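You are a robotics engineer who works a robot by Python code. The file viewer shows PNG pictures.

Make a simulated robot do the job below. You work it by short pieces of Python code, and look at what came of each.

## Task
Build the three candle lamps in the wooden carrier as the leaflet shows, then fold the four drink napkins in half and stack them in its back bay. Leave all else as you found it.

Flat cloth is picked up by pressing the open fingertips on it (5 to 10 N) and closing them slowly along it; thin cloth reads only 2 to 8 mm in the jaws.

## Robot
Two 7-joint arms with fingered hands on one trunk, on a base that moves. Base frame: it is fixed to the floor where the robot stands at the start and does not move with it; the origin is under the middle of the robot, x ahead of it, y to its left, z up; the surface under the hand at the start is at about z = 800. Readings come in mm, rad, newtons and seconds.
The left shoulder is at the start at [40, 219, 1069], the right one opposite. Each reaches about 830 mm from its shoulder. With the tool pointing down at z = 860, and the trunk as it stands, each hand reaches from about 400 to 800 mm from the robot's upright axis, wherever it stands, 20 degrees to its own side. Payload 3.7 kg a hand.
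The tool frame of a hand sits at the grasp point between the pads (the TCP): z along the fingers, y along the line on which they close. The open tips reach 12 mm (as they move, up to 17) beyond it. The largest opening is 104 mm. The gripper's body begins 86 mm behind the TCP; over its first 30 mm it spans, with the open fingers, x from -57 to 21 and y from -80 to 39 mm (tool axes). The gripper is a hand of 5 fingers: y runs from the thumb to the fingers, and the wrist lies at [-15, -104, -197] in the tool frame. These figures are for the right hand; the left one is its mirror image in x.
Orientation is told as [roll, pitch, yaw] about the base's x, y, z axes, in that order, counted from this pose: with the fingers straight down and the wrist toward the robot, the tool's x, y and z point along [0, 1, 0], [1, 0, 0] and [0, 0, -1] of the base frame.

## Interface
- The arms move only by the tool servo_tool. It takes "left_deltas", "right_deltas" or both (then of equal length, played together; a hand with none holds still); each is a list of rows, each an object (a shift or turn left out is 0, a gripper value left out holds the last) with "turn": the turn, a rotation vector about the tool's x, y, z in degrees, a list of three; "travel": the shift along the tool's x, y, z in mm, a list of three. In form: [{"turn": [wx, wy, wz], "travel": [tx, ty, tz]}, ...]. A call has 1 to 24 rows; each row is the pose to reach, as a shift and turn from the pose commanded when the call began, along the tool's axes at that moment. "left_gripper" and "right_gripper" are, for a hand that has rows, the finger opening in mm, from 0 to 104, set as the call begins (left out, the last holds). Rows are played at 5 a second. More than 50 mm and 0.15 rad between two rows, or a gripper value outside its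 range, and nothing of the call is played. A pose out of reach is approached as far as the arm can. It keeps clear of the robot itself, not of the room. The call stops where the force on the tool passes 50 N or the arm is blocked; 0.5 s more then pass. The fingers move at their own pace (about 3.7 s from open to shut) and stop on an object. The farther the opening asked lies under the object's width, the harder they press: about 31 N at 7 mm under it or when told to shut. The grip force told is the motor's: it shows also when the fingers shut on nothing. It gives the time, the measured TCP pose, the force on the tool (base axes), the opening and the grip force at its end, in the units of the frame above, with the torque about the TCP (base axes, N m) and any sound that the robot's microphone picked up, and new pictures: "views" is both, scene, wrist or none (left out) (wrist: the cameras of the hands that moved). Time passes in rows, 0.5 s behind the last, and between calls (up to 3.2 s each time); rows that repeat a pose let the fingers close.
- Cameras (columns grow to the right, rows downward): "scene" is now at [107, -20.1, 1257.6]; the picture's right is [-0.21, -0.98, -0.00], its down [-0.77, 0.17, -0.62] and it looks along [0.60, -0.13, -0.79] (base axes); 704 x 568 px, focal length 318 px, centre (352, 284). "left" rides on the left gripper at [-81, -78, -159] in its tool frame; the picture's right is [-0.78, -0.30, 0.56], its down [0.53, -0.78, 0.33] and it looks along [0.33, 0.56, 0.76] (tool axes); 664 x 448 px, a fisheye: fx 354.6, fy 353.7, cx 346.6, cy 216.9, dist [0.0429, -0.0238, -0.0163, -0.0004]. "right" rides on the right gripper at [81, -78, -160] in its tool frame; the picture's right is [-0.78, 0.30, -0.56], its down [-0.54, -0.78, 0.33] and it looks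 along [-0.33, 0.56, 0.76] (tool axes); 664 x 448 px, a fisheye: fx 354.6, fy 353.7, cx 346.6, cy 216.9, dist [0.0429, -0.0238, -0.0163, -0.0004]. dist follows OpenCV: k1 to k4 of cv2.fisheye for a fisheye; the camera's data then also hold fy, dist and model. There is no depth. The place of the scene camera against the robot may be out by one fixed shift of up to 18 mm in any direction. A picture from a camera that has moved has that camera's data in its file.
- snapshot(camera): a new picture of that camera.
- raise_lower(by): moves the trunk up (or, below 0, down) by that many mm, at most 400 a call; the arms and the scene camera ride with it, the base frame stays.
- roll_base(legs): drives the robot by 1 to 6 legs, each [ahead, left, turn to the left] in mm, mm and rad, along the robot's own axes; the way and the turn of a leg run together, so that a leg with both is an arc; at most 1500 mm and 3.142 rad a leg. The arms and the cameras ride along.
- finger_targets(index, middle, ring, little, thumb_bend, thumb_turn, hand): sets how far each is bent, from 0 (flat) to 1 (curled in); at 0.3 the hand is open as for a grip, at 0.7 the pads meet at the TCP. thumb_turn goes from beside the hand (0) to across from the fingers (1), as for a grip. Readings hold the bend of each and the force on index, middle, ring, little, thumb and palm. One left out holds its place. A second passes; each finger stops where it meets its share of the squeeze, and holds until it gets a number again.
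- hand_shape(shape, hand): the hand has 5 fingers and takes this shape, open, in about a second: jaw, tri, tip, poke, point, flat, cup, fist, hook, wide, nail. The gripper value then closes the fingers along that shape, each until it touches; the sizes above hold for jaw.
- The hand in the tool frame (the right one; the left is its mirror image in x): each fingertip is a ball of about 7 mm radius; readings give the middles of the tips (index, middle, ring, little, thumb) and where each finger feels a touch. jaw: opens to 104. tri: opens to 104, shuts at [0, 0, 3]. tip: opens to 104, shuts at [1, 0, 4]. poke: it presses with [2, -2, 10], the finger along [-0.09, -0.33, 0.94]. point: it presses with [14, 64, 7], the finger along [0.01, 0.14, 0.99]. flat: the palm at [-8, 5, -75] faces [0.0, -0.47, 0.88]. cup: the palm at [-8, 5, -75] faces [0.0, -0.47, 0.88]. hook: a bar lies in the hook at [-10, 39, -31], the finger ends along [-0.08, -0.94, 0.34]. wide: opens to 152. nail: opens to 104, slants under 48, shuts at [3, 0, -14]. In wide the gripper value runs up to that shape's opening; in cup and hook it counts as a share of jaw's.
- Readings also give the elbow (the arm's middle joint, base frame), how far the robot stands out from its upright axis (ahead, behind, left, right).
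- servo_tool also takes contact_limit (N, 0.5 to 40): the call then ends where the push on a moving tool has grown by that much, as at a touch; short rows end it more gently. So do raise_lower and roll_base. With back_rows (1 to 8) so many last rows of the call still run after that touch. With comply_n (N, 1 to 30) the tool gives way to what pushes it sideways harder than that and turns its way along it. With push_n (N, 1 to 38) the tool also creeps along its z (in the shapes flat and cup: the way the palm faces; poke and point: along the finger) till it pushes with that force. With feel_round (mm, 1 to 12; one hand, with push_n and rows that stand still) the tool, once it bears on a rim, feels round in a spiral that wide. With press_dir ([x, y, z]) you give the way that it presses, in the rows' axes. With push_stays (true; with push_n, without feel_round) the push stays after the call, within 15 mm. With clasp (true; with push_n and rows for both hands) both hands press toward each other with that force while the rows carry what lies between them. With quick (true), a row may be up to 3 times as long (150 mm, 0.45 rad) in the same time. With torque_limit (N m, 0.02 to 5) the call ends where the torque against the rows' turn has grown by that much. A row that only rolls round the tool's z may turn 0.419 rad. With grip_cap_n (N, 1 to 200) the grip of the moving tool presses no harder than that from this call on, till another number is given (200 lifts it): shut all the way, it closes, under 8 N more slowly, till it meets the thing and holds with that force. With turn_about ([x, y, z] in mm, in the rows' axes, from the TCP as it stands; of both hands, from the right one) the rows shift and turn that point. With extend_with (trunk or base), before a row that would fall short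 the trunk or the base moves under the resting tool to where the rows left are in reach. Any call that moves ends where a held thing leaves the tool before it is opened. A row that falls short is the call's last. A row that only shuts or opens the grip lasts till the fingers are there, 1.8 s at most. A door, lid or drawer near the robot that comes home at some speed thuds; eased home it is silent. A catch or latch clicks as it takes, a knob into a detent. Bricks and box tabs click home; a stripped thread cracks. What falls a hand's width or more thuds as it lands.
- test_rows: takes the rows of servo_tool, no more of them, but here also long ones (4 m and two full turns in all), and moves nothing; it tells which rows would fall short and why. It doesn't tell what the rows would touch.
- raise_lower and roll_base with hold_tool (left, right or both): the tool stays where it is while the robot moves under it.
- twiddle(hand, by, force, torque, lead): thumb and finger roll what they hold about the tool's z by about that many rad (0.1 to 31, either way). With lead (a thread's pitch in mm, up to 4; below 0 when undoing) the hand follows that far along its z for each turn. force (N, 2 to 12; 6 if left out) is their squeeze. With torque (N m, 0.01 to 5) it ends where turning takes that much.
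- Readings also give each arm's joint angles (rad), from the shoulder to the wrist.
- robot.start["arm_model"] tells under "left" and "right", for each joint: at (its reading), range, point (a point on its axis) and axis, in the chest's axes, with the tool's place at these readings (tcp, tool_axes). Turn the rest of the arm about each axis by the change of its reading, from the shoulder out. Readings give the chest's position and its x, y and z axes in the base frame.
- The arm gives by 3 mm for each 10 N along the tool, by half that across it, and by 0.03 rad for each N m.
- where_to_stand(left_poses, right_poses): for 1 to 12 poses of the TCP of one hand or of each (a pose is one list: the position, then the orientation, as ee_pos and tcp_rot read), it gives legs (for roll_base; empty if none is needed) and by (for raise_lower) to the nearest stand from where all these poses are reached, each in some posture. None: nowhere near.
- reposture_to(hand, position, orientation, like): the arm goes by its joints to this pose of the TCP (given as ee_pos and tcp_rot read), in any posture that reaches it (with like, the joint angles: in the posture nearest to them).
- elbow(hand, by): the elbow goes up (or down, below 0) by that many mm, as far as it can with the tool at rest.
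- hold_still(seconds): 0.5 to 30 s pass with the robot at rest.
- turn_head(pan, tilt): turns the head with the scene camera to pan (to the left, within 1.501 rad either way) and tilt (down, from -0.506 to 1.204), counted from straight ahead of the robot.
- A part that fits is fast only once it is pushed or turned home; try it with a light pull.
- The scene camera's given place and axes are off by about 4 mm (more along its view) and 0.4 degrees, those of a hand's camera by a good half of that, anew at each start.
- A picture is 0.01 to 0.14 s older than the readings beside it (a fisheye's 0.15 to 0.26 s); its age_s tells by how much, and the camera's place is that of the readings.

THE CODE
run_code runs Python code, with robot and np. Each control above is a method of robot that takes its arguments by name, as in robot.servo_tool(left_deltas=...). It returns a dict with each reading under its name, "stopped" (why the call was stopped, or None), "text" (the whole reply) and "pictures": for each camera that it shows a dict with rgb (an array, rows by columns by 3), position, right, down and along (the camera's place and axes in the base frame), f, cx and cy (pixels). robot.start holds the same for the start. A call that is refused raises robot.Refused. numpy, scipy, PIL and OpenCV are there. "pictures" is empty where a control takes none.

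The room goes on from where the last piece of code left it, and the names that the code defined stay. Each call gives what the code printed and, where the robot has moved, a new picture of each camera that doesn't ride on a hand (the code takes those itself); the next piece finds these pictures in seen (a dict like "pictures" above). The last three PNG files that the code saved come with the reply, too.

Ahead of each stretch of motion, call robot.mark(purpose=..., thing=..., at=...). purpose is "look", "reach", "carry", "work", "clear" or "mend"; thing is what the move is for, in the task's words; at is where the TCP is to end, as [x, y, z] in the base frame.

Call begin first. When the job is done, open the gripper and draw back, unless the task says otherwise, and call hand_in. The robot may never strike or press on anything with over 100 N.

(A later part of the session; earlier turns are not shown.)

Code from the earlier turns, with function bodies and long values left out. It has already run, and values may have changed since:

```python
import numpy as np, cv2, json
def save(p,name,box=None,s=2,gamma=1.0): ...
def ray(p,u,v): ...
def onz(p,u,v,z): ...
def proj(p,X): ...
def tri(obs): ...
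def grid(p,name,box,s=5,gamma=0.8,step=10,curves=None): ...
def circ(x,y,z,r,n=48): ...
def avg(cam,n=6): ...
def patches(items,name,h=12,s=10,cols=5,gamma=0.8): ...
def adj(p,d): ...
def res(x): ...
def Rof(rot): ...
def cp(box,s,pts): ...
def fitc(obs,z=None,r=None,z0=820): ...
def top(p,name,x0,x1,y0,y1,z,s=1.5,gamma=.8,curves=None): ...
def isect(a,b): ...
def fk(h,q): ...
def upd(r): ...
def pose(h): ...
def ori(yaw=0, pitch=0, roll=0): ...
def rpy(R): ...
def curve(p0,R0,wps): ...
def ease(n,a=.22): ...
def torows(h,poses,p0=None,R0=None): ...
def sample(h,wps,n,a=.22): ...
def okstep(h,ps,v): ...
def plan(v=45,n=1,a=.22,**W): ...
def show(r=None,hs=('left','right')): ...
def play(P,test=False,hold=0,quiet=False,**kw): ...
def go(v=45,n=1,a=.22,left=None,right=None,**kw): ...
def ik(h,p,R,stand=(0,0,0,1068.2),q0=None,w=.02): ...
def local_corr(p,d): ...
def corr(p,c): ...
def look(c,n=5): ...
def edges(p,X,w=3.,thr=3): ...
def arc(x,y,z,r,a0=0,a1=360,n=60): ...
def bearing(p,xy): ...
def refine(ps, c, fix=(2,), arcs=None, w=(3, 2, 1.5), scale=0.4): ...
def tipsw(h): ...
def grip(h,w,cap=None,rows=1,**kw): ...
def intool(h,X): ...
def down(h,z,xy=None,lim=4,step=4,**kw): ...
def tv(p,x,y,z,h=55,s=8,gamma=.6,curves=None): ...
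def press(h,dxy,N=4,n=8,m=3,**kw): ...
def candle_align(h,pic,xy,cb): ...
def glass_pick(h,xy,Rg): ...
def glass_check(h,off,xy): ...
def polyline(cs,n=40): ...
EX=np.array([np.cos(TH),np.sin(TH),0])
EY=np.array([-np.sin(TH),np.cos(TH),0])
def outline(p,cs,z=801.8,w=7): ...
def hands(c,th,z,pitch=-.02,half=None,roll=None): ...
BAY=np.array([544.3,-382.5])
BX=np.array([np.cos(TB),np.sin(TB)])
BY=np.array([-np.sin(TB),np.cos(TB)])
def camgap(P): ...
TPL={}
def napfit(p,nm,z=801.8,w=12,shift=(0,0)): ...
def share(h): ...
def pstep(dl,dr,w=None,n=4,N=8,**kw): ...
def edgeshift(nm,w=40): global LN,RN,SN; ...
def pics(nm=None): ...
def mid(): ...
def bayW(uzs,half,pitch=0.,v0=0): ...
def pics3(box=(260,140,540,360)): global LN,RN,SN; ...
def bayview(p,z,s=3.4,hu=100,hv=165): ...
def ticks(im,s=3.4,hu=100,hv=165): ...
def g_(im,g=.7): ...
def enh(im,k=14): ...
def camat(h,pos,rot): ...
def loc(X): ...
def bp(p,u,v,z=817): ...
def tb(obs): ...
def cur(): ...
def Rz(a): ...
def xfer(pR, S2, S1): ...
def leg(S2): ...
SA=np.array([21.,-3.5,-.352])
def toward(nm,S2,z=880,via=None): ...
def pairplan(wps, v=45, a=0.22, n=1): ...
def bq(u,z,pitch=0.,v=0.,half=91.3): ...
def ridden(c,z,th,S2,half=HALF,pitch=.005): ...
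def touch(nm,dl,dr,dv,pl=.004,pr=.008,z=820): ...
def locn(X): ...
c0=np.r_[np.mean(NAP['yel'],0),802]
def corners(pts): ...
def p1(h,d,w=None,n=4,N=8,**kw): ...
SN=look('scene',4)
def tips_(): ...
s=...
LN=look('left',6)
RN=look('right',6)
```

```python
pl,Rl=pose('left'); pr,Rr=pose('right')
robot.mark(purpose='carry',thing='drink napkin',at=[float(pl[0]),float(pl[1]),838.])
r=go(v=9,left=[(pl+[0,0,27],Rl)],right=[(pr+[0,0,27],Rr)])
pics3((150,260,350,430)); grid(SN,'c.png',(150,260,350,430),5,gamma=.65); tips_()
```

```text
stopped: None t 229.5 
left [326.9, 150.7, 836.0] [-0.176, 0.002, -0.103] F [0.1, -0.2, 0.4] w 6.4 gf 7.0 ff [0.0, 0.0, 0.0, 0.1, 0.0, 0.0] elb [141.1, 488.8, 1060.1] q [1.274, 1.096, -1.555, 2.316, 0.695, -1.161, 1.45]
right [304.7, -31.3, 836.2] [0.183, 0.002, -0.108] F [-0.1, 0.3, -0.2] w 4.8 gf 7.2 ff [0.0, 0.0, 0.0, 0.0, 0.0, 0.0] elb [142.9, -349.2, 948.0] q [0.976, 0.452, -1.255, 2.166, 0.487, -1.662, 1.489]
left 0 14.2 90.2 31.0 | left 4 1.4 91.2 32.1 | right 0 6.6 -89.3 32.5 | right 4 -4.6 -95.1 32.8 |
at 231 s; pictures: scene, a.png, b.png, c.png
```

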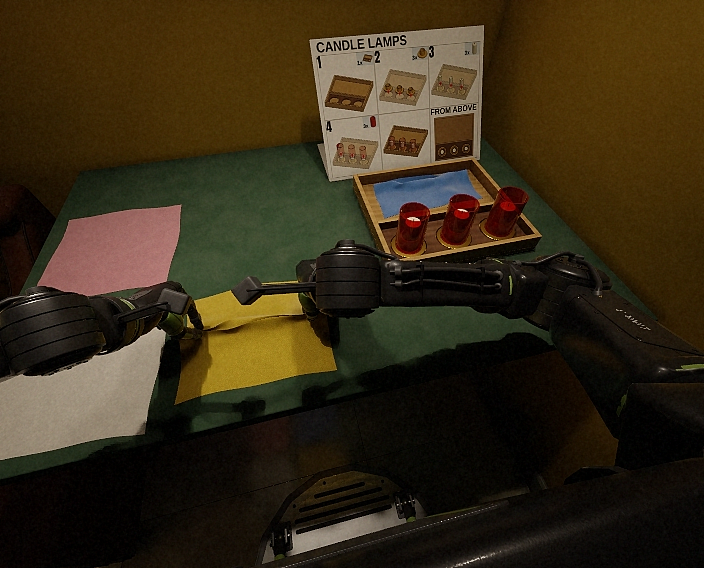

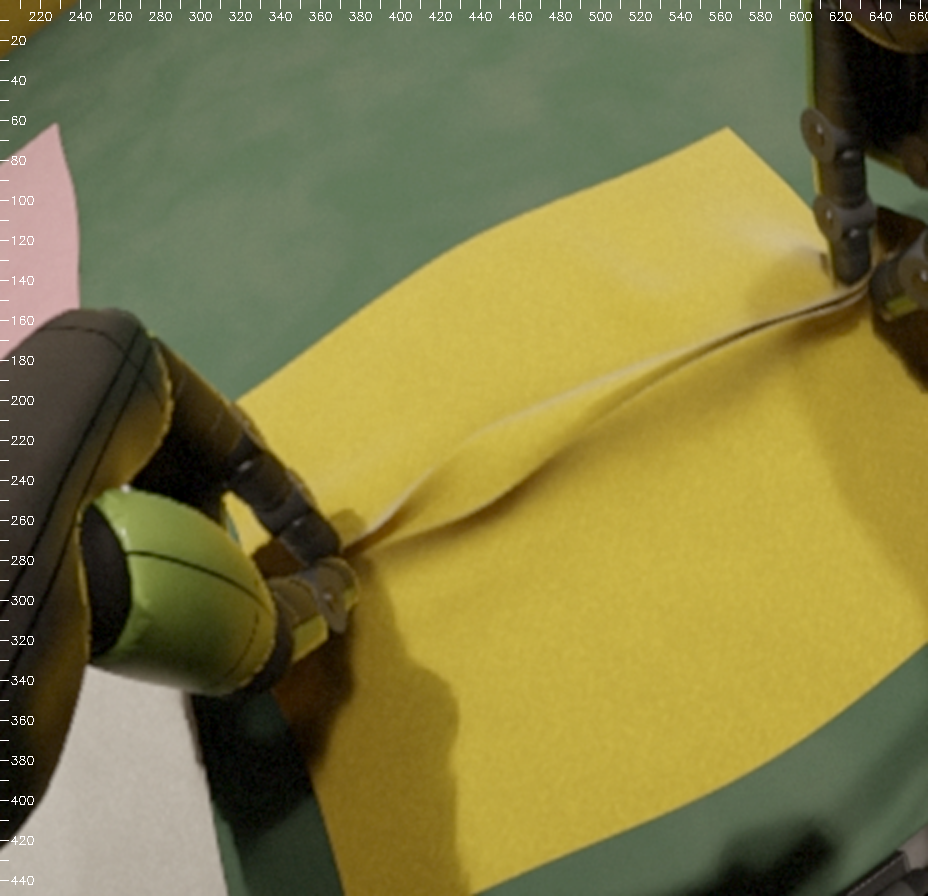

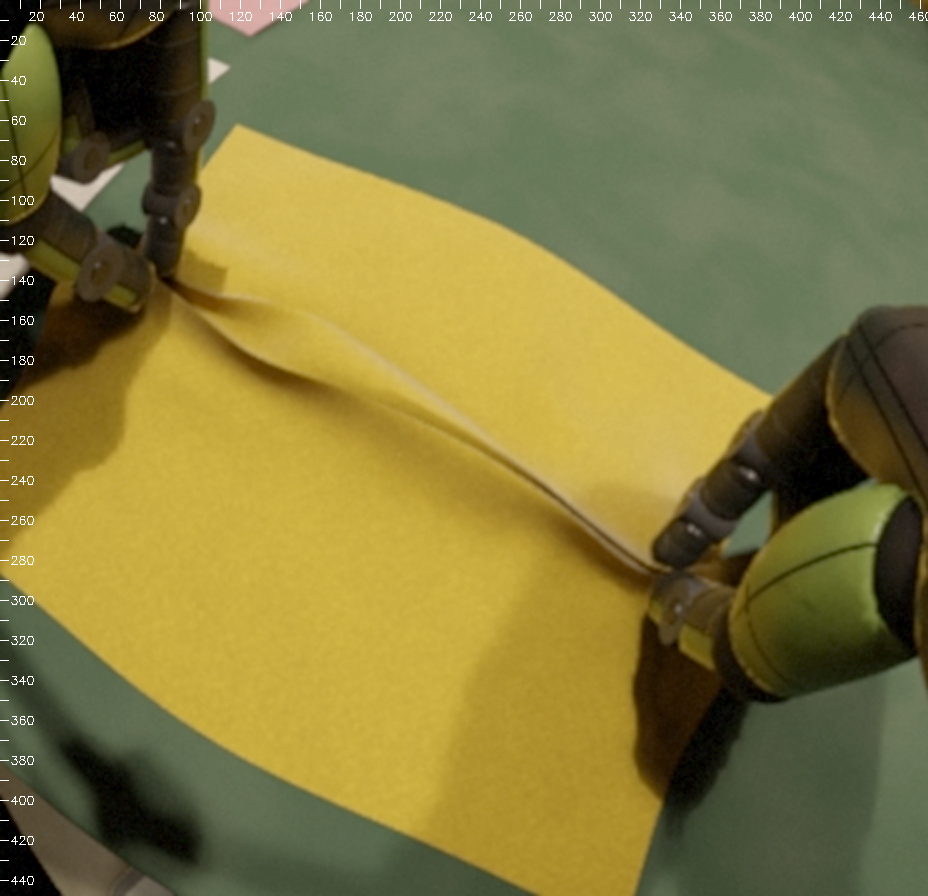

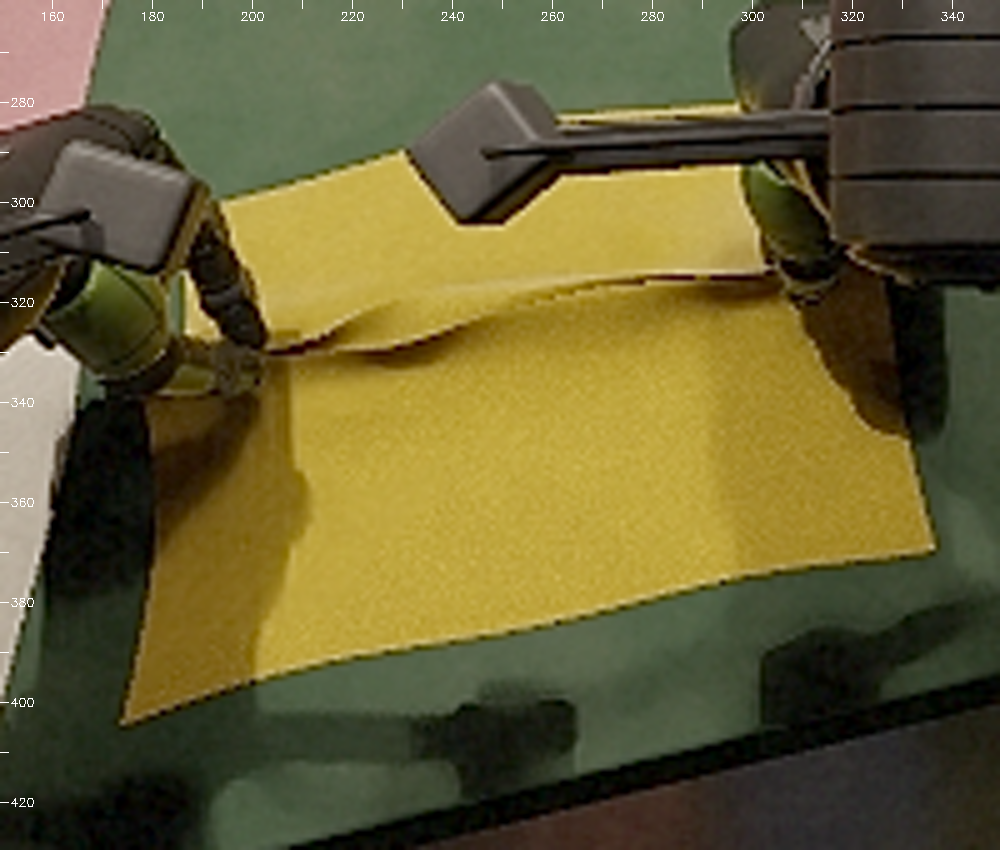

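```python
corners([('NL-S',SN,173.5,404.5),('NR-S',SN,336.5,369.3),('FL-R',RN,118,62),('FR-L',LN,563.5,63.5)])
def edgepts(p,side,d0,d1,w=18):
    ref=TPL[side]; s=np.arange(-115,116,10.); v=np.interp(s,ref[:,1],ref[:,0])+np.interp(s,[-120,120],[d0,d1])
    X=c0+v[:,None]*EX+s[:,None]*EY; E=edges(p,X,w,thr=8)
    Q=np.array([onz(p,a,b,802) for a,b in E])-c0; return np.c_[Q@EY,Q@EX].round(0).astype(int).tolist()
print('near S',edgepts(SN,3,27,25,6)); print('far L',edgepts(LN,1,-29,-33,14)); print('far R',edgepts(RN,1,-29,-33,14))
```

```text
NL-S -98.8 125.6 | NR-S -97.4 -124.1 | FL-R 95.2 130.6 | FR-L 102.5 -118.0 | 
near S [[-115, -97], [-105, -97], [-95, -95], [-85, -94], [-75, -93], [-65, -93], [-55, -93], [-45, -94], [-35, -94], [-25, -94], [-15, -95], [-5, -95], [5, -95], [15, -95], [25, -94], [35, -94], [45, -93], [55, -93], [66, -92], [76, -93], [86, -94], [96, -95], [106, -96], [116, -98]]
far L [[-117, 103], [-107, 103], [-97, 103], [-87, 104], [-77, 105], [-68, 106], [-58, 107], [-48, 108], [-37, 110], [-27, 111], [-17, 112], [-6, 113], [4, 113], [15, 113], [25, 112], [35, 110], [46, 109], [56, 107], [66, 106], [76, 104], [86, 102], [96, 101], [106, 100], [113, 81]]
far R [[-115, 99], [-105, 100], [-95, 101], [-85, 101], [-76, 102], [-66, 103], [-56, 104], [-45, 106], [-35, 107], [-25, 109], [-15, 110], [-4, 110], [6, 110], [16, 110], [27, 109], [37, 108], [47, 106], [57, 105], [67, 103], [77, 101], [87, 100], [97, 99], [107, 98], [116, 97]]
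at 231 s; pictures: none, as the robot has not moved
```

```python
m,th,hf=mid(); print(m,th,hf)
P=pairplan([(m[0],m[1],900,th,0,91.2),(m[0]+25,m[1],968,th,0,91.2)],v=26)
print(camgap(P))
robot.mark(purpose='carry',thing='drink napkin',at=[float(x) for x in P['left'][-1][0]])
r=play(P)
LN=look('left',3); RN=look('right',3); pics()
print(leg(SA))
```

```text
[315.8  59.7 836.1] -0.12137841018385664 91.67447845502039
[80. 80. 80. 80. 80. 80. 80.]
stopped: None t 232.5 
left [351.2, 150.2, 969.2] [-0.183, 0.0, -0.122] F [0.1, -0.1, 0.1] w 6.4 gf 6.6 ff [0.0, 0.1, 0.0, 0.0, 0.1, 0.0] elb [152.8, 483.9, 1114.0] q [1.587, 1.073, -1.377, 2.248, 1.168, -1.326, 1.255]
right [329.2, -30.3, 968.2] [0.175, -0.004, -0.119] F [0.1, 0.5, -0.4] w 4.8 gf 6.3 ff [0.0, 0.0, 0.0, 0.0, 0.0, 0.0] elb [192.0, -340.1, 1053.9] q [1.367, 0.405, -1.166, 2.101, 0.885, -1.784, 1.524]
[132.29087158219977, 4.625712069502688, -0.25]
at 234 s; pictures: scene, a.png, b.png
```

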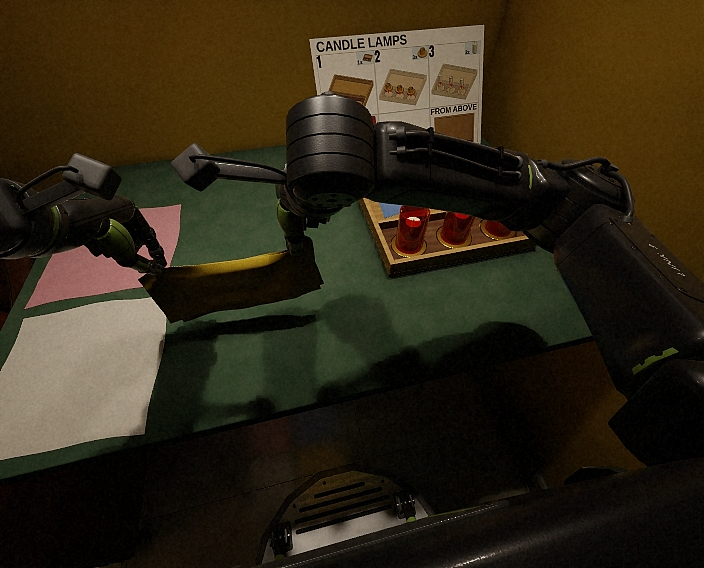

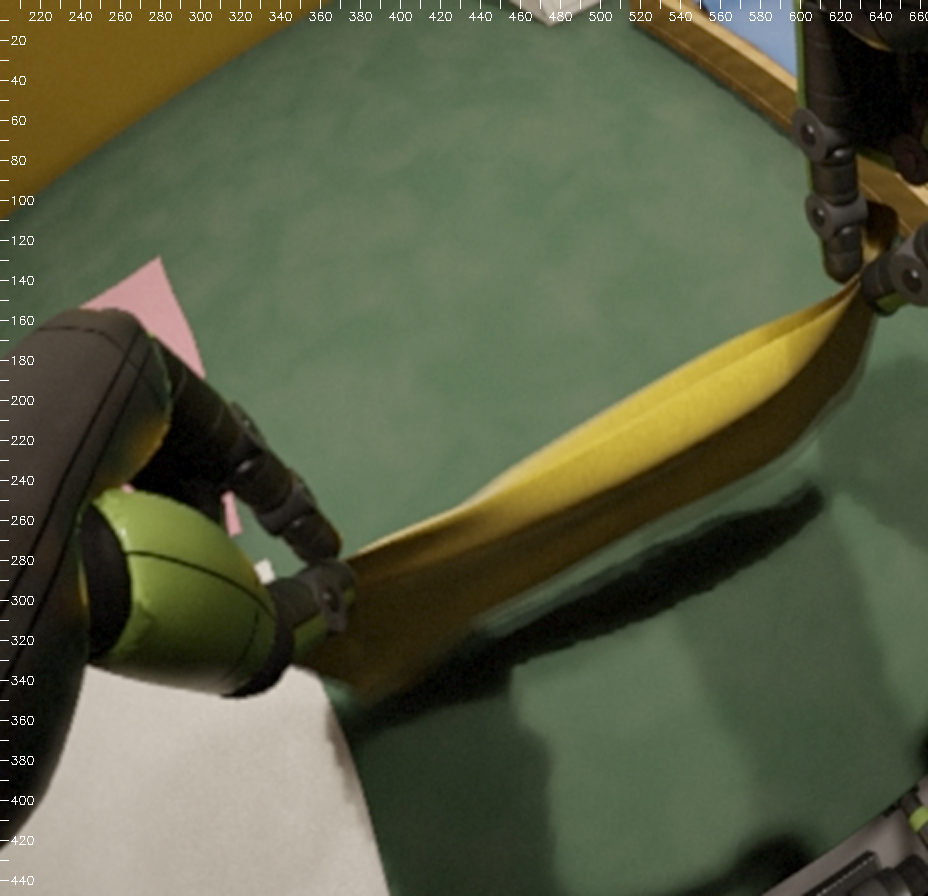

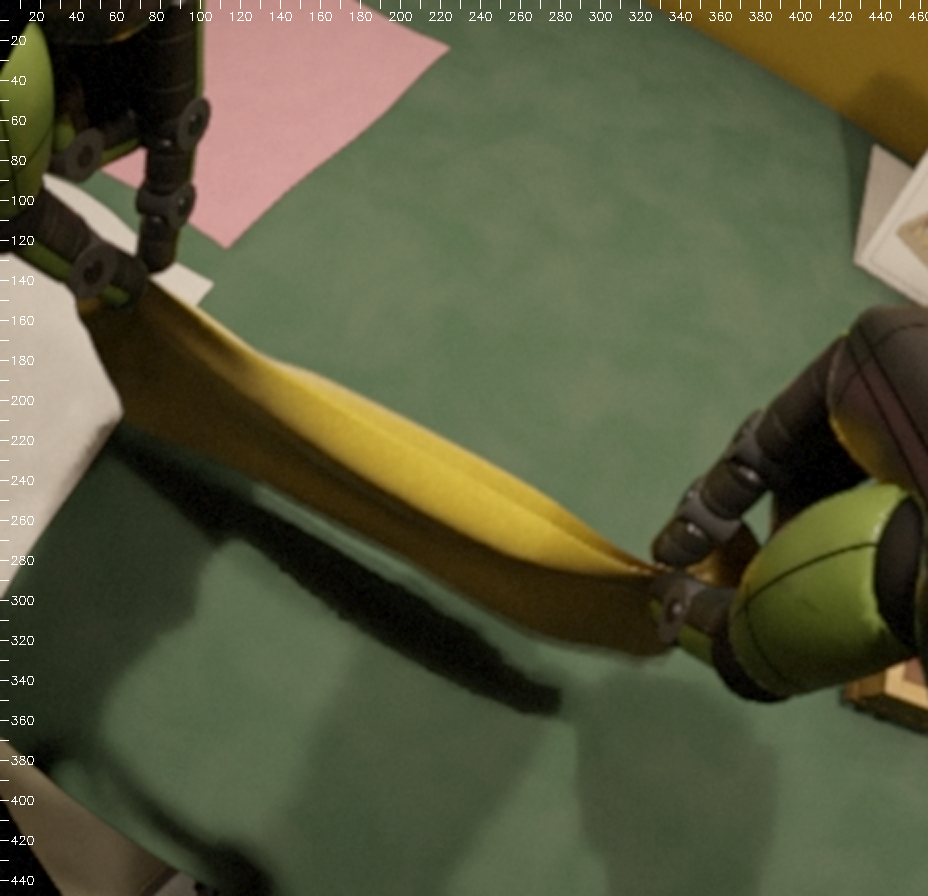

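```python
robot.mark(purpose='carry',thing='drink napkin',at=[495.,5.,968.])
r=upd(robot.roll_base(legs=[leg(SA)])); show(r); print(cur(),mid())
```

```text
stopped: None t 235.6 
left [499.9, 6.8, 968.0] [-0.184, 0.002, -0.372] F [0.1, 0.0, 0.5] w 6.4 gf 6.8 ff [0.0, 0.0, 0.1, 0.1, 0.0, 0.0] elb [389.0, 380.2, 1113.0] q [1.585, 1.073, -1.379, 2.246, 1.166, -1.326, 1.257]
right [434.5, -161.9, 967.1] [0.181, -0.002, -0.368] F [0.1, 0.5, 0.2] w 4.8 gf 6.9 ff [0.1, 0.0, 0.0, 0.0, 0.0, 0.1] elb [223.0, -428.0, 1053.1] q [1.361, 0.405, -1.162, 2.101, 0.883, -1.778, 1.524]
[23.9  -2.1  -0.35] (array([467.2 , -77.55, 967.55]), np.float64(-0.369832452212025), np.float64(90.4666374969248))
at 236 s; pictures: scene
```

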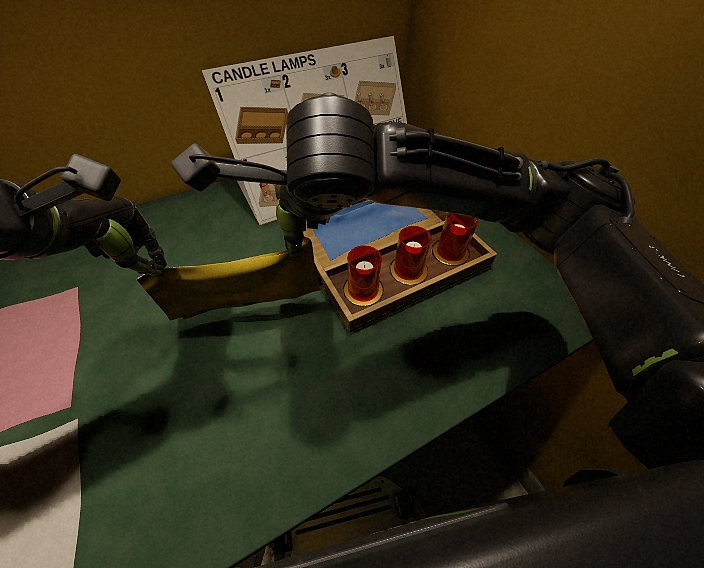

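```python
SN=look('scene',4); LN=look('left',3); RN=look('right',3)
def bp(u,v,z): return np.r_[BAY+u*BX+v*BY,z]
def seg(a,b,n=20): return np.linspace(a,b,n)
rim=[np.vstack([seg(bp(-85,150,841),bp(82,150,841)),seg(bp(82,150,841),bp(82,-150,841)),seg(bp(82,-150,841),bp(-85,-150,841)),seg(bp(-85,-150,841),bp(-85,150,841))])]
lamps=[np.array([[x+28*np.cos(t),y+28*np.sin(t),909] for t in np.linspace(0,6.29,30)]) for x,y in[(404.6,-269.8),(395.6,-369.2),(386.6,-468.6)]]
grid(SN,'c.png',(120,170,520,350),3,gamma=.55,curves=rim+lamps); grid(RN,'b.png',(0,0,664,448),2,gamma=.6,curves=rim+lamps)
P=pairplan([(522,-105,968,-.22,0,91.3),bq(-25,968,0,200),bq(-40,968,0,70),bq(-52,960,0,2),bq(-60,932,0,-4)],v=28)
print(camgap(P)); play(P,test=True)
```

```text
[80. 80. 81. 81. 81. 81. 80. 80. 80. 80. 80. 80. 80. 80. 80. 80. 80. 80. 80.]
19 rows: every row is in reach
left fingertips at the last pose, as now bent (base frame): [[499.0, -292.0, 929.0], [491.0, -271.0, 989.0], [491.0, -253.0, 993.0], [490.0, -240.0, 995.0], [486.0, -290.0, 930.0]]
right fingertips at the last pose, as now bent (base frame): [[479.0, -469.0, 930.0], [471.0, -491.0, 989.0], [468.0, -507.0, 992.0], [464.0, -520.0, 995.0], [465.0, -472.0, 930.0]]
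at 238 s; pictures: scene, c.png, b.png
```

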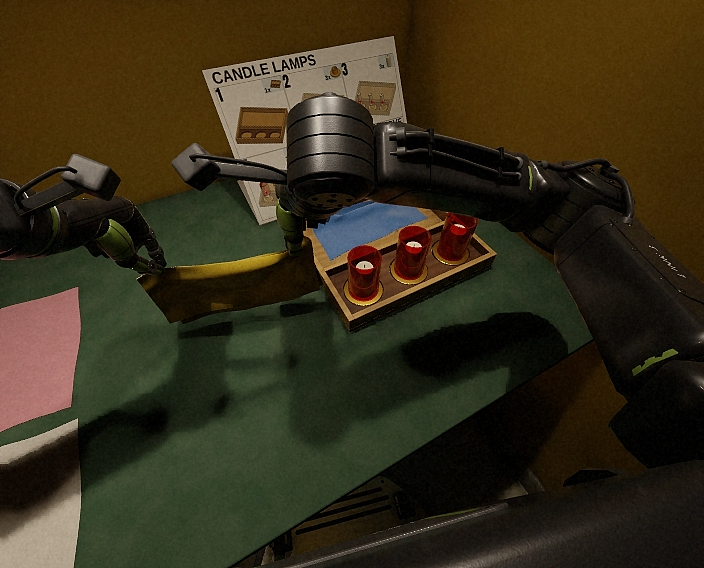

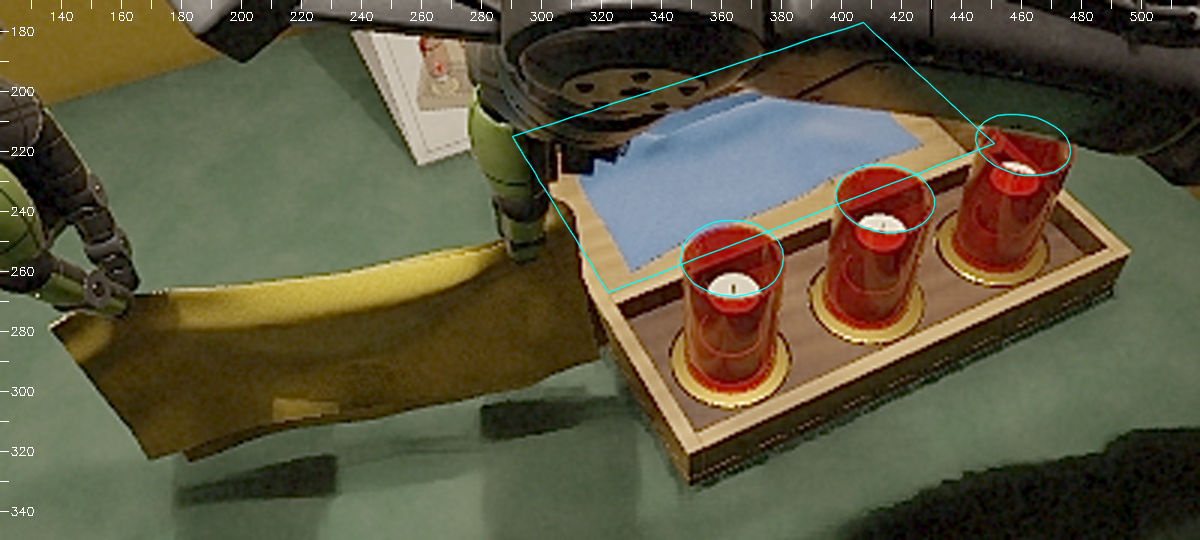

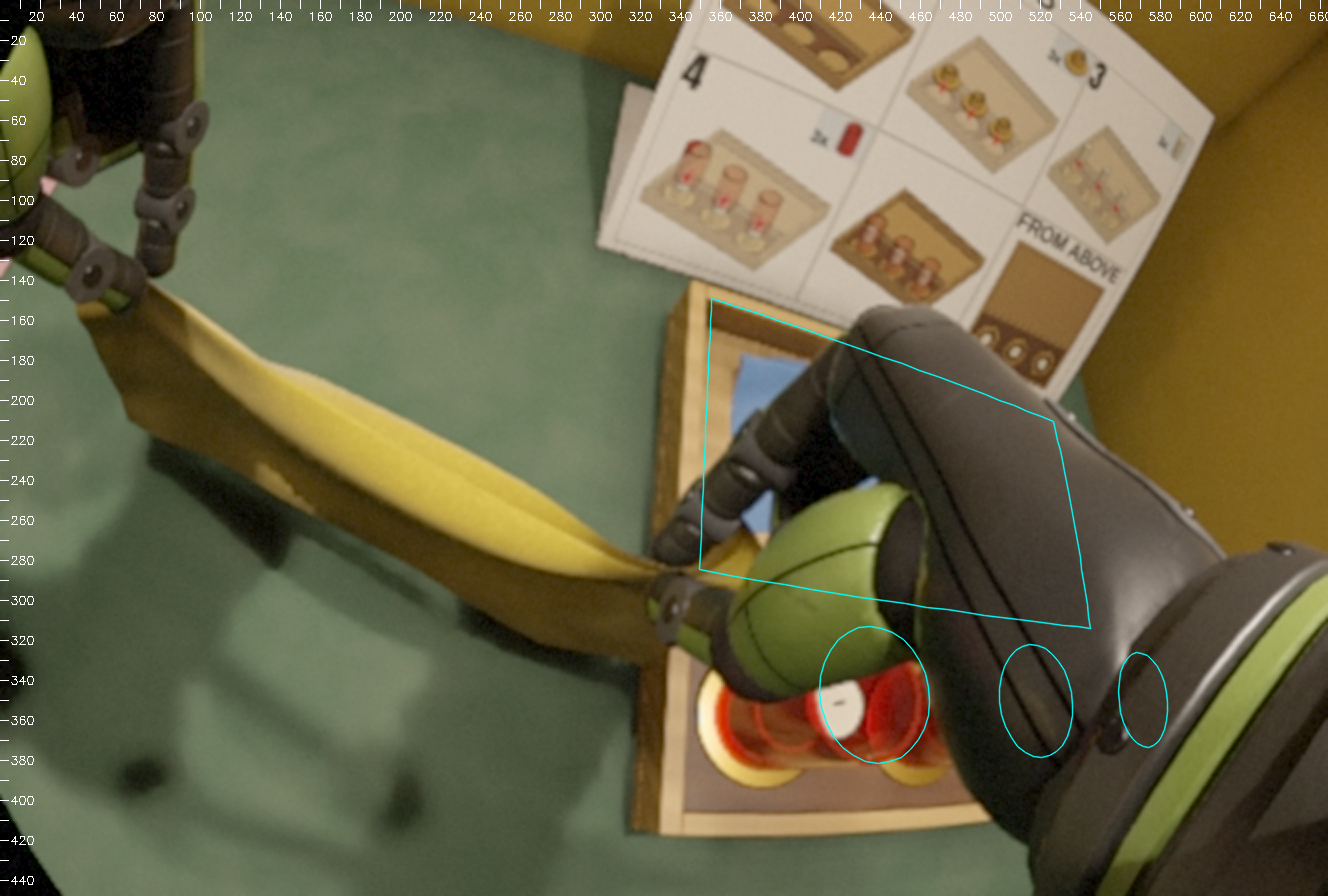

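```python
P=pairplan([(522,-105,968,-.22,0,91.3),bq(-25,968,0,200),bq(-40,968,0,70),bq(-52,960,0,2),bq(-61,933,0,-4)],v=28)
robot.mark(purpose='carry',thing='drink napkin',at=[float(x) for x in P['left'][-1][0]])
r=play(P)
SN=look('scene',4); LN=look('left',3); RN=look('right',3)
grid(SN,'c.png',(240,130,520,320),4,gamma=.55); grid(RN,'b.png',(0,0,464,448),2,gamma=.6,curves=rim); grid(LN,'a.png',(200,0,664,448),2,gamma=.6,curves=rim)
```

```text
stopped: None t 242.7 
left [491.1, -290.6, 932.7] [-0.182, -0.002, -0.093] F [0.0, 0.0, 0.4] w 6.4 gf 6.3 ff [0.1, 0.0, 0.0, 0.1, 0.1, 0.1] elb [430.0, 62.9, 1111.0] q [1.58, 0.019, -1.522, 1.442, 0.908, -1.534, 1.744]
right [473.7, -471.2, 933.1] [0.185, 0.002, -0.092] F [0.4, 0.3, 0.2] w 3.5 gf 6.6 ff [0.0, 0.0, 0.0, 0.1, 0.0, 0.0] elb [82.0, -520.8, 1047.1] q [1.213, 0.93, -0.962, 1.499, 1.347, -1.199, 0.265]
at 243 s; pictures: scene, c.png, b.png, a.png
```

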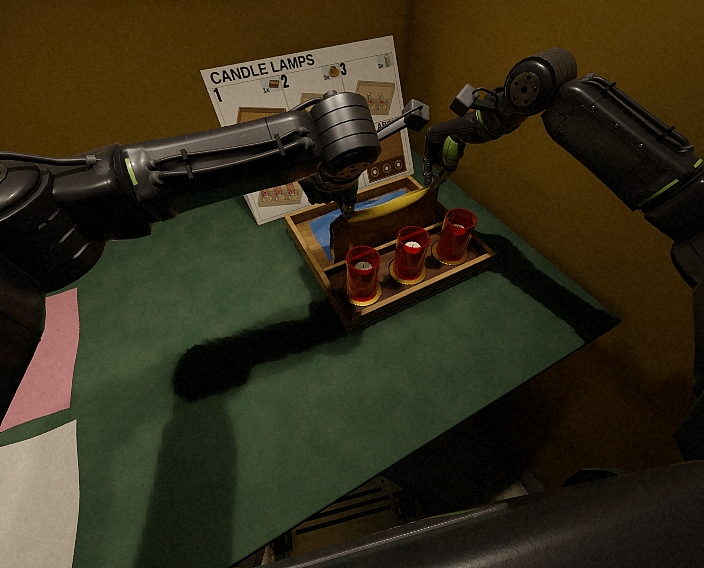

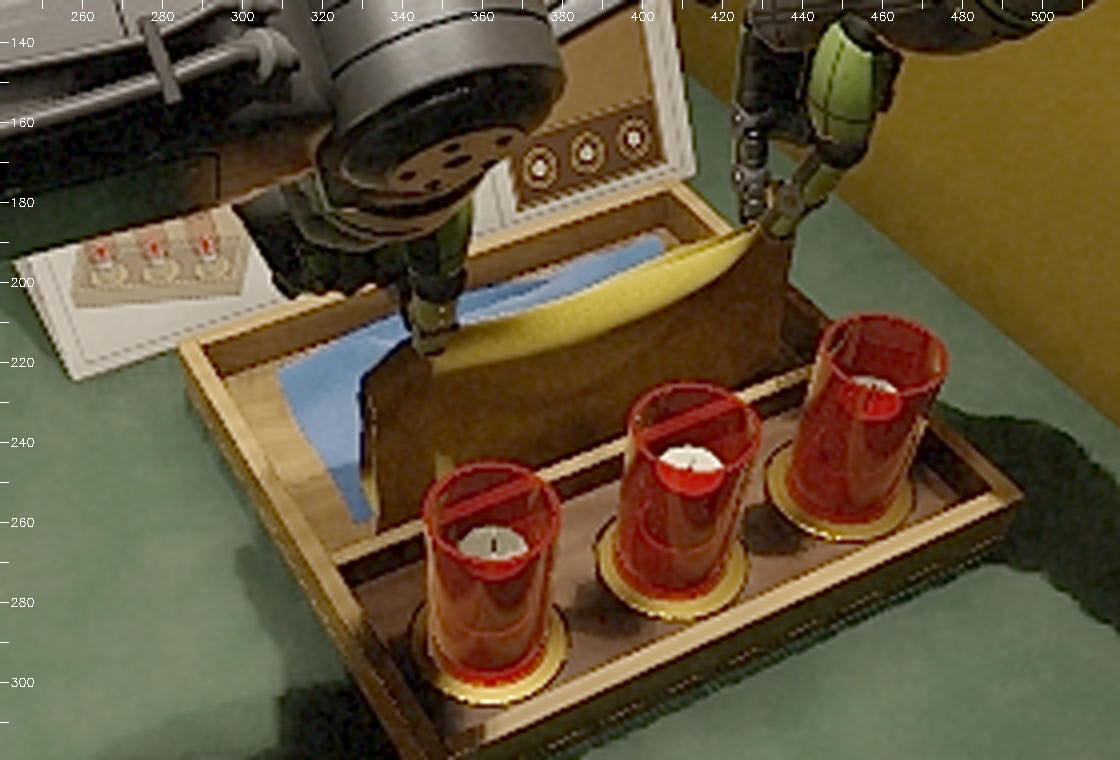

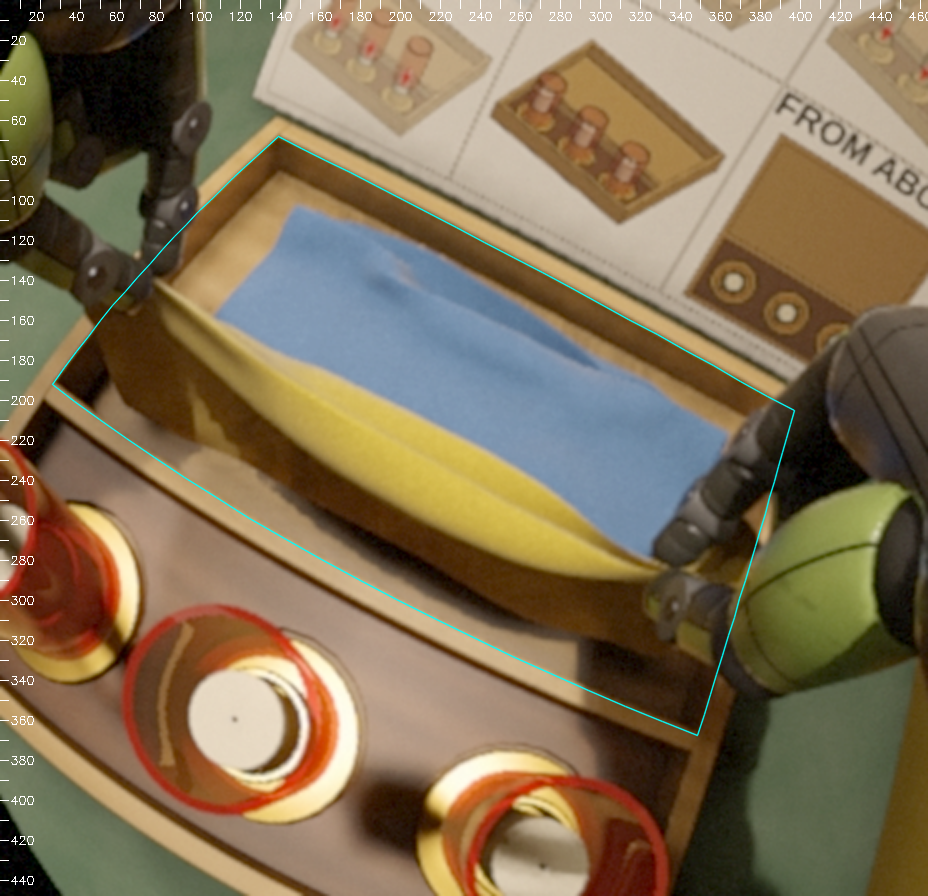

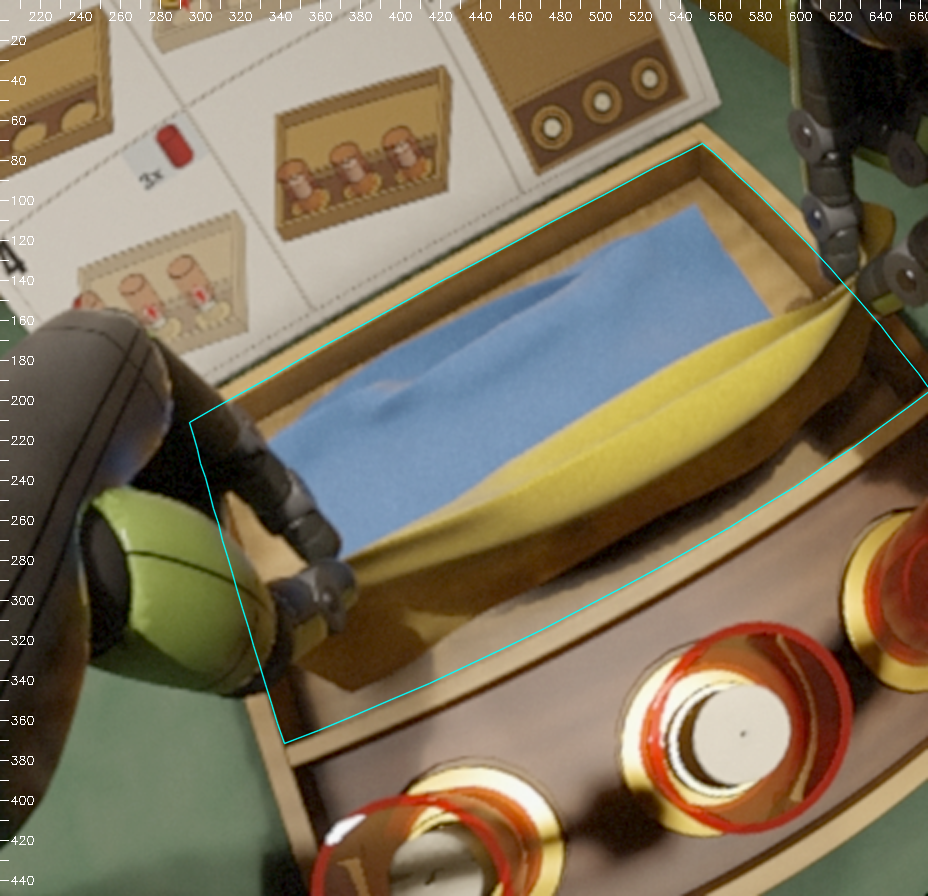

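```python
def uvz(X): X=np.array(X,float); d=X[:2]-BAY; return np.round([d@BX,d@BY,X[2]],1)
X,e=tri([(LN,375,345),(RN,63,201)]); print(uvz(X),e)
W=bayW([(-42,920,0),(-22,908,0),(-3,893,.02),(15,873,.05),(29,852,.08),(38,837,.1)],91.3,v0=-4)
robot.mark(purpose='work',thing='drink napkin',at=[float(x) for x in W['left'][-1][0]])
r=go(v=9,**W)
SN=look('scene',4); LN=look('left',3); RN=look('right',3)
grid(SN,'c.png',(240,130,520,320),4,gamma=.55); grid(RN,'b.png',(0,0,464,448),2,gamma=.6); grid(LN,'a.png',(200,0,664,448),2,gamma=.6)
```

```text
[-70.3 121.2 825.6] [1.3 1.3]
stopped: None t 247.3 
left [589.6, -297.7, 837.1] [-0.175, 0.098, -0.087] F [0.1, 0.2, 0.5] w 6.4 gf 6.9 ff [0.0, 0.1, 0.0, 0.0, 0.0, 0.1] elb [415.9, 40.0, 1062.8] q [1.428, -0.065, -1.555, 0.901, 0.939, -1.201, 1.417]
right [574.6, -481.3, 837.8] [0.176, 0.096, -0.087] F [0.5, 0.5, 0.4] w 3.5 gf 7.0 ff [0.0, 0.0, 0.0, 0.0, 0.0, 0.1] elb [198.0, -448.1, 1030.8] q [1.264, 0.492, -1.012, 0.75, 1.306, -1.101, -0.082]
at 247 s; pictures: scene, c.png, b.png, a.png
```

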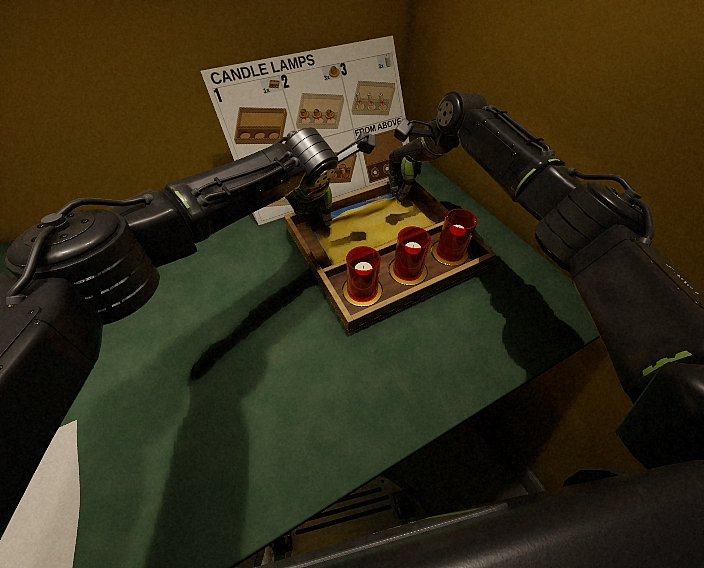

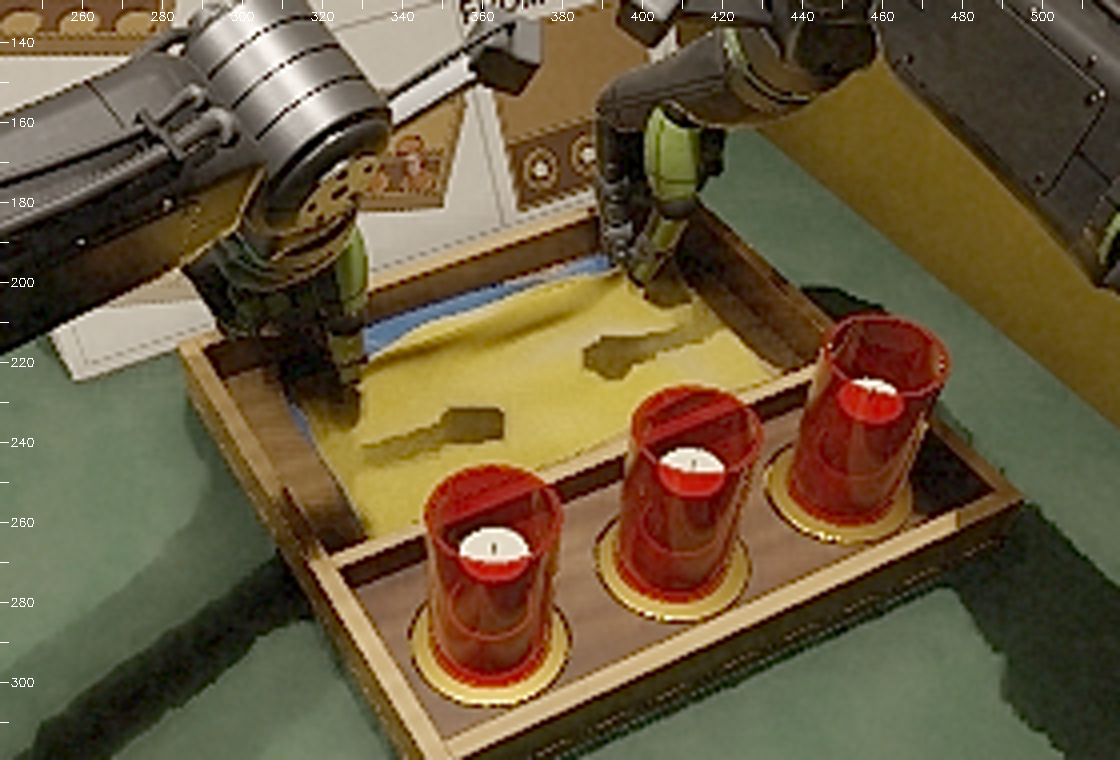

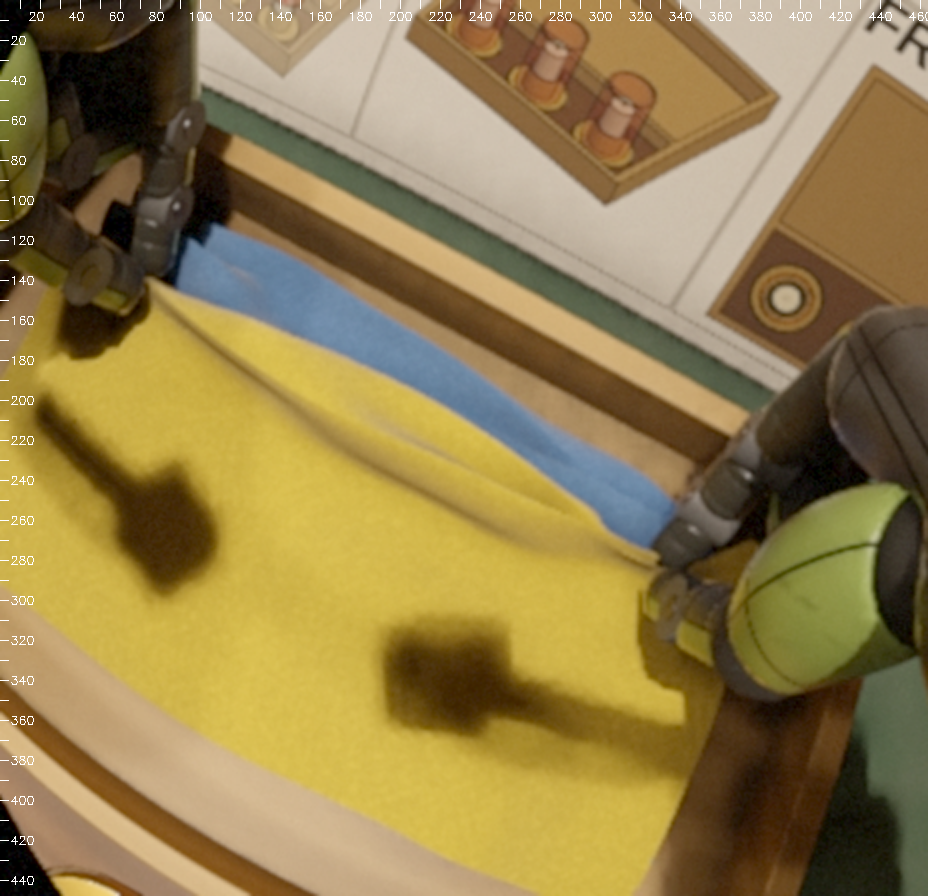

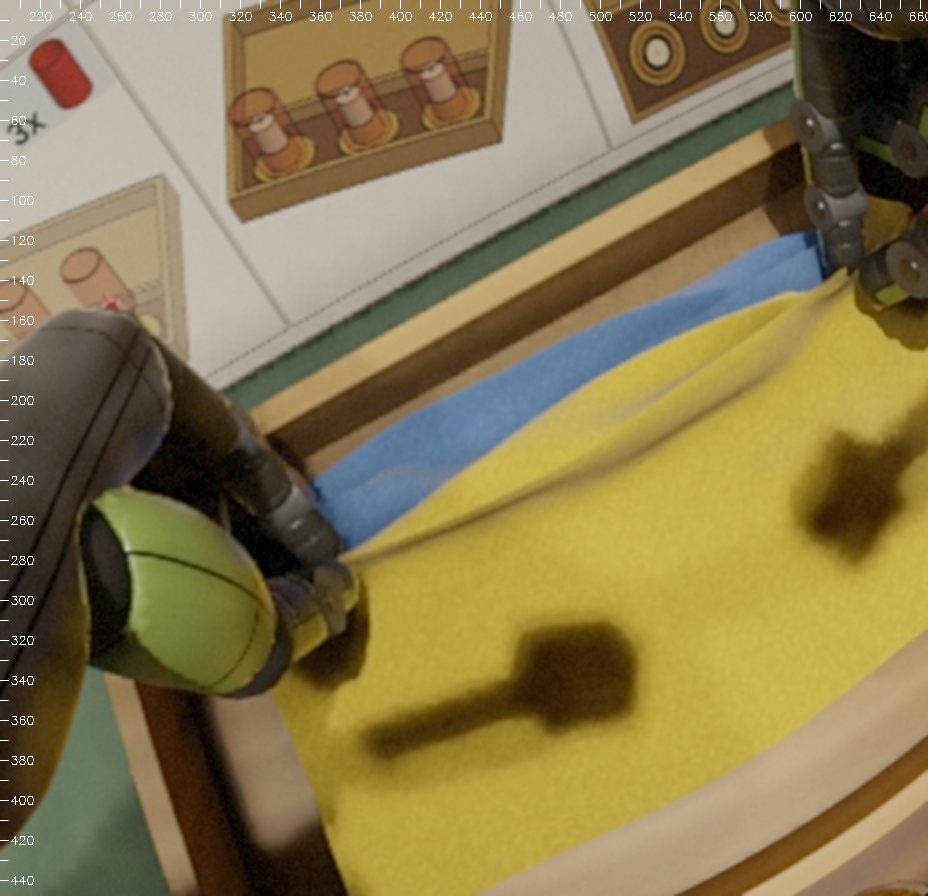

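```python
for nm,p_,u,v,z in[('front',LN,440,445,817),('front',LN,540,402,817),('front',LN,620,350,817),('front',RN,60,335,817),('front',RN,160,405,817),('front',RN,235,445,817),('left',LN,355,395,820),('right',RN,340,398,820),('fold',LN,520,182,832),('fold',RN,200,190,832),('bluefold',LN,470,178,824),('bluefold',RN,200,160,824)]:
    print(nm,uvz(onz(p_,u,v,z)))
```

```text
front [-62.5  83.9 817. ]
front [-62.5  26.6 817. ]
front [-60.1 -24.3 817. ]
front [-56.5  29.1 817. ]
front [-61.1 -36.4 817. ]
front [-64.6 -80.6 817. ]
left [-18.7 118.1 820. ]
right [ -18.4 -125.   820. ]
fold [ 46.5 -16.9 832. ]
fold [ 50.8  -4.  832. ]
bluefold [ 66.9   4.7 824. ]
bluefold [ 70.8   8.  824. ]
at 247 s; pictures: none, as the robot has not moved
```

```python
W=bayW([(49,840,.03)],91.3,v0=-4)
r=go(v=5,**W)
robot.mark(purpose='clear',thing='drink napkin',at=[float(x) for x in bayW([(52,890,.02)],91.3,v0=-4)['left'][0][0]])
r=grip(['left','right'],20,rows=3)
r=go(v=12,**bayW([(51,850,.03),(53,865,.02),(50,890,.02)],91.3,v0=-4))
SN=look('scene',4); LN=look('left',3); RN=look('right',3)
grid(SN,'c.png',(240,130,520,320),4,gamma=.55); grid(RN,'b.png',(0,0,464,448),2,gamma=.6); grid(LN,'a.png',(200,0,664,448),2,gamma=.6)
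```

```text
stopped: None t 248.2 
left [601.4, -299.3, 839.8] [-0.182, 0.033, -0.087] F [-0.1, 0.0, 0.4] w 6.4 gf 7.4 ff [0.0, 0.0, 0.0, 0.0, 0.1, 0.0] elb [415.9, 40.0, 1062.8] q [1.429, -0.063, -1.573, 0.906, 0.883, -1.171, 1.447]
right [584.1, -482.0, 839.6] [0.182, 0.036, -0.087] F [0.2, -0.2, 0.1] w 3.5 gf 6.2 ff [0.0, 0.0, 0.0, 0.0, 0.1, 0.1] elb [196.1, -448.1, 1027.0] q [1.248, 0.497, -0.993, 0.764, 1.307, -1.045, -0.094]
stopped: None t 250.0 
left [601.0, -299.2, 839.8] [-0.182, 0.035, -0.087] F [-0.2, -0.1, 0.4] w 19.8 gf 0.1 ff [0.1, 0.0, 0.0, 0.0, 0.1, 0.0] elb [415.9, 40.0, 1062.8] q [1.428, -0.063, -1.573, 0.904, 0.883, -1.169, 1.447]
right [584.0, -482.0, 839.9] [0.181, 0.035, -0.087] F [-1.9, 0.9, 1.0] w 18.9 gf 0.1 ff [2.7, 0.0, 0.0, 0.0, 0.0, 0.0] elb [196.1, -448.1, 1027.0] q [1.248, 0.496, -0.991, 0.761, 1.307, -1.045, -0.098]
stopped: None t 251.9 
left [602.8, -300.1, 890.3] [-0.18, 0.016, -0.089] F [0.3, 0.1, 0.6] w 19.8 gf 0.1 ff [0.0, 0.0, 0.1, 0.0, 0.0, 0.2] elb [420.0, 42.9, 1087.0] q [1.501, -0.051, -1.522, 0.948, 0.904, -1.25, 1.421]
right [586.0, -481.7, 889.5] [0.183, 0.016, -0.096] F [0.5, 0.4, -0.2] w 21.3 gf 0.0 ff [0.0, 0.0, 0.0, 0.0, 0.0, 0.0] elb [192.9, -455.9, 1045.1] q [1.307, 0.525, -0.976, 0.833, 1.29, -1.117, -0.033]
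at 252 s; pictures: scene, c.png, b.png, a.png
```

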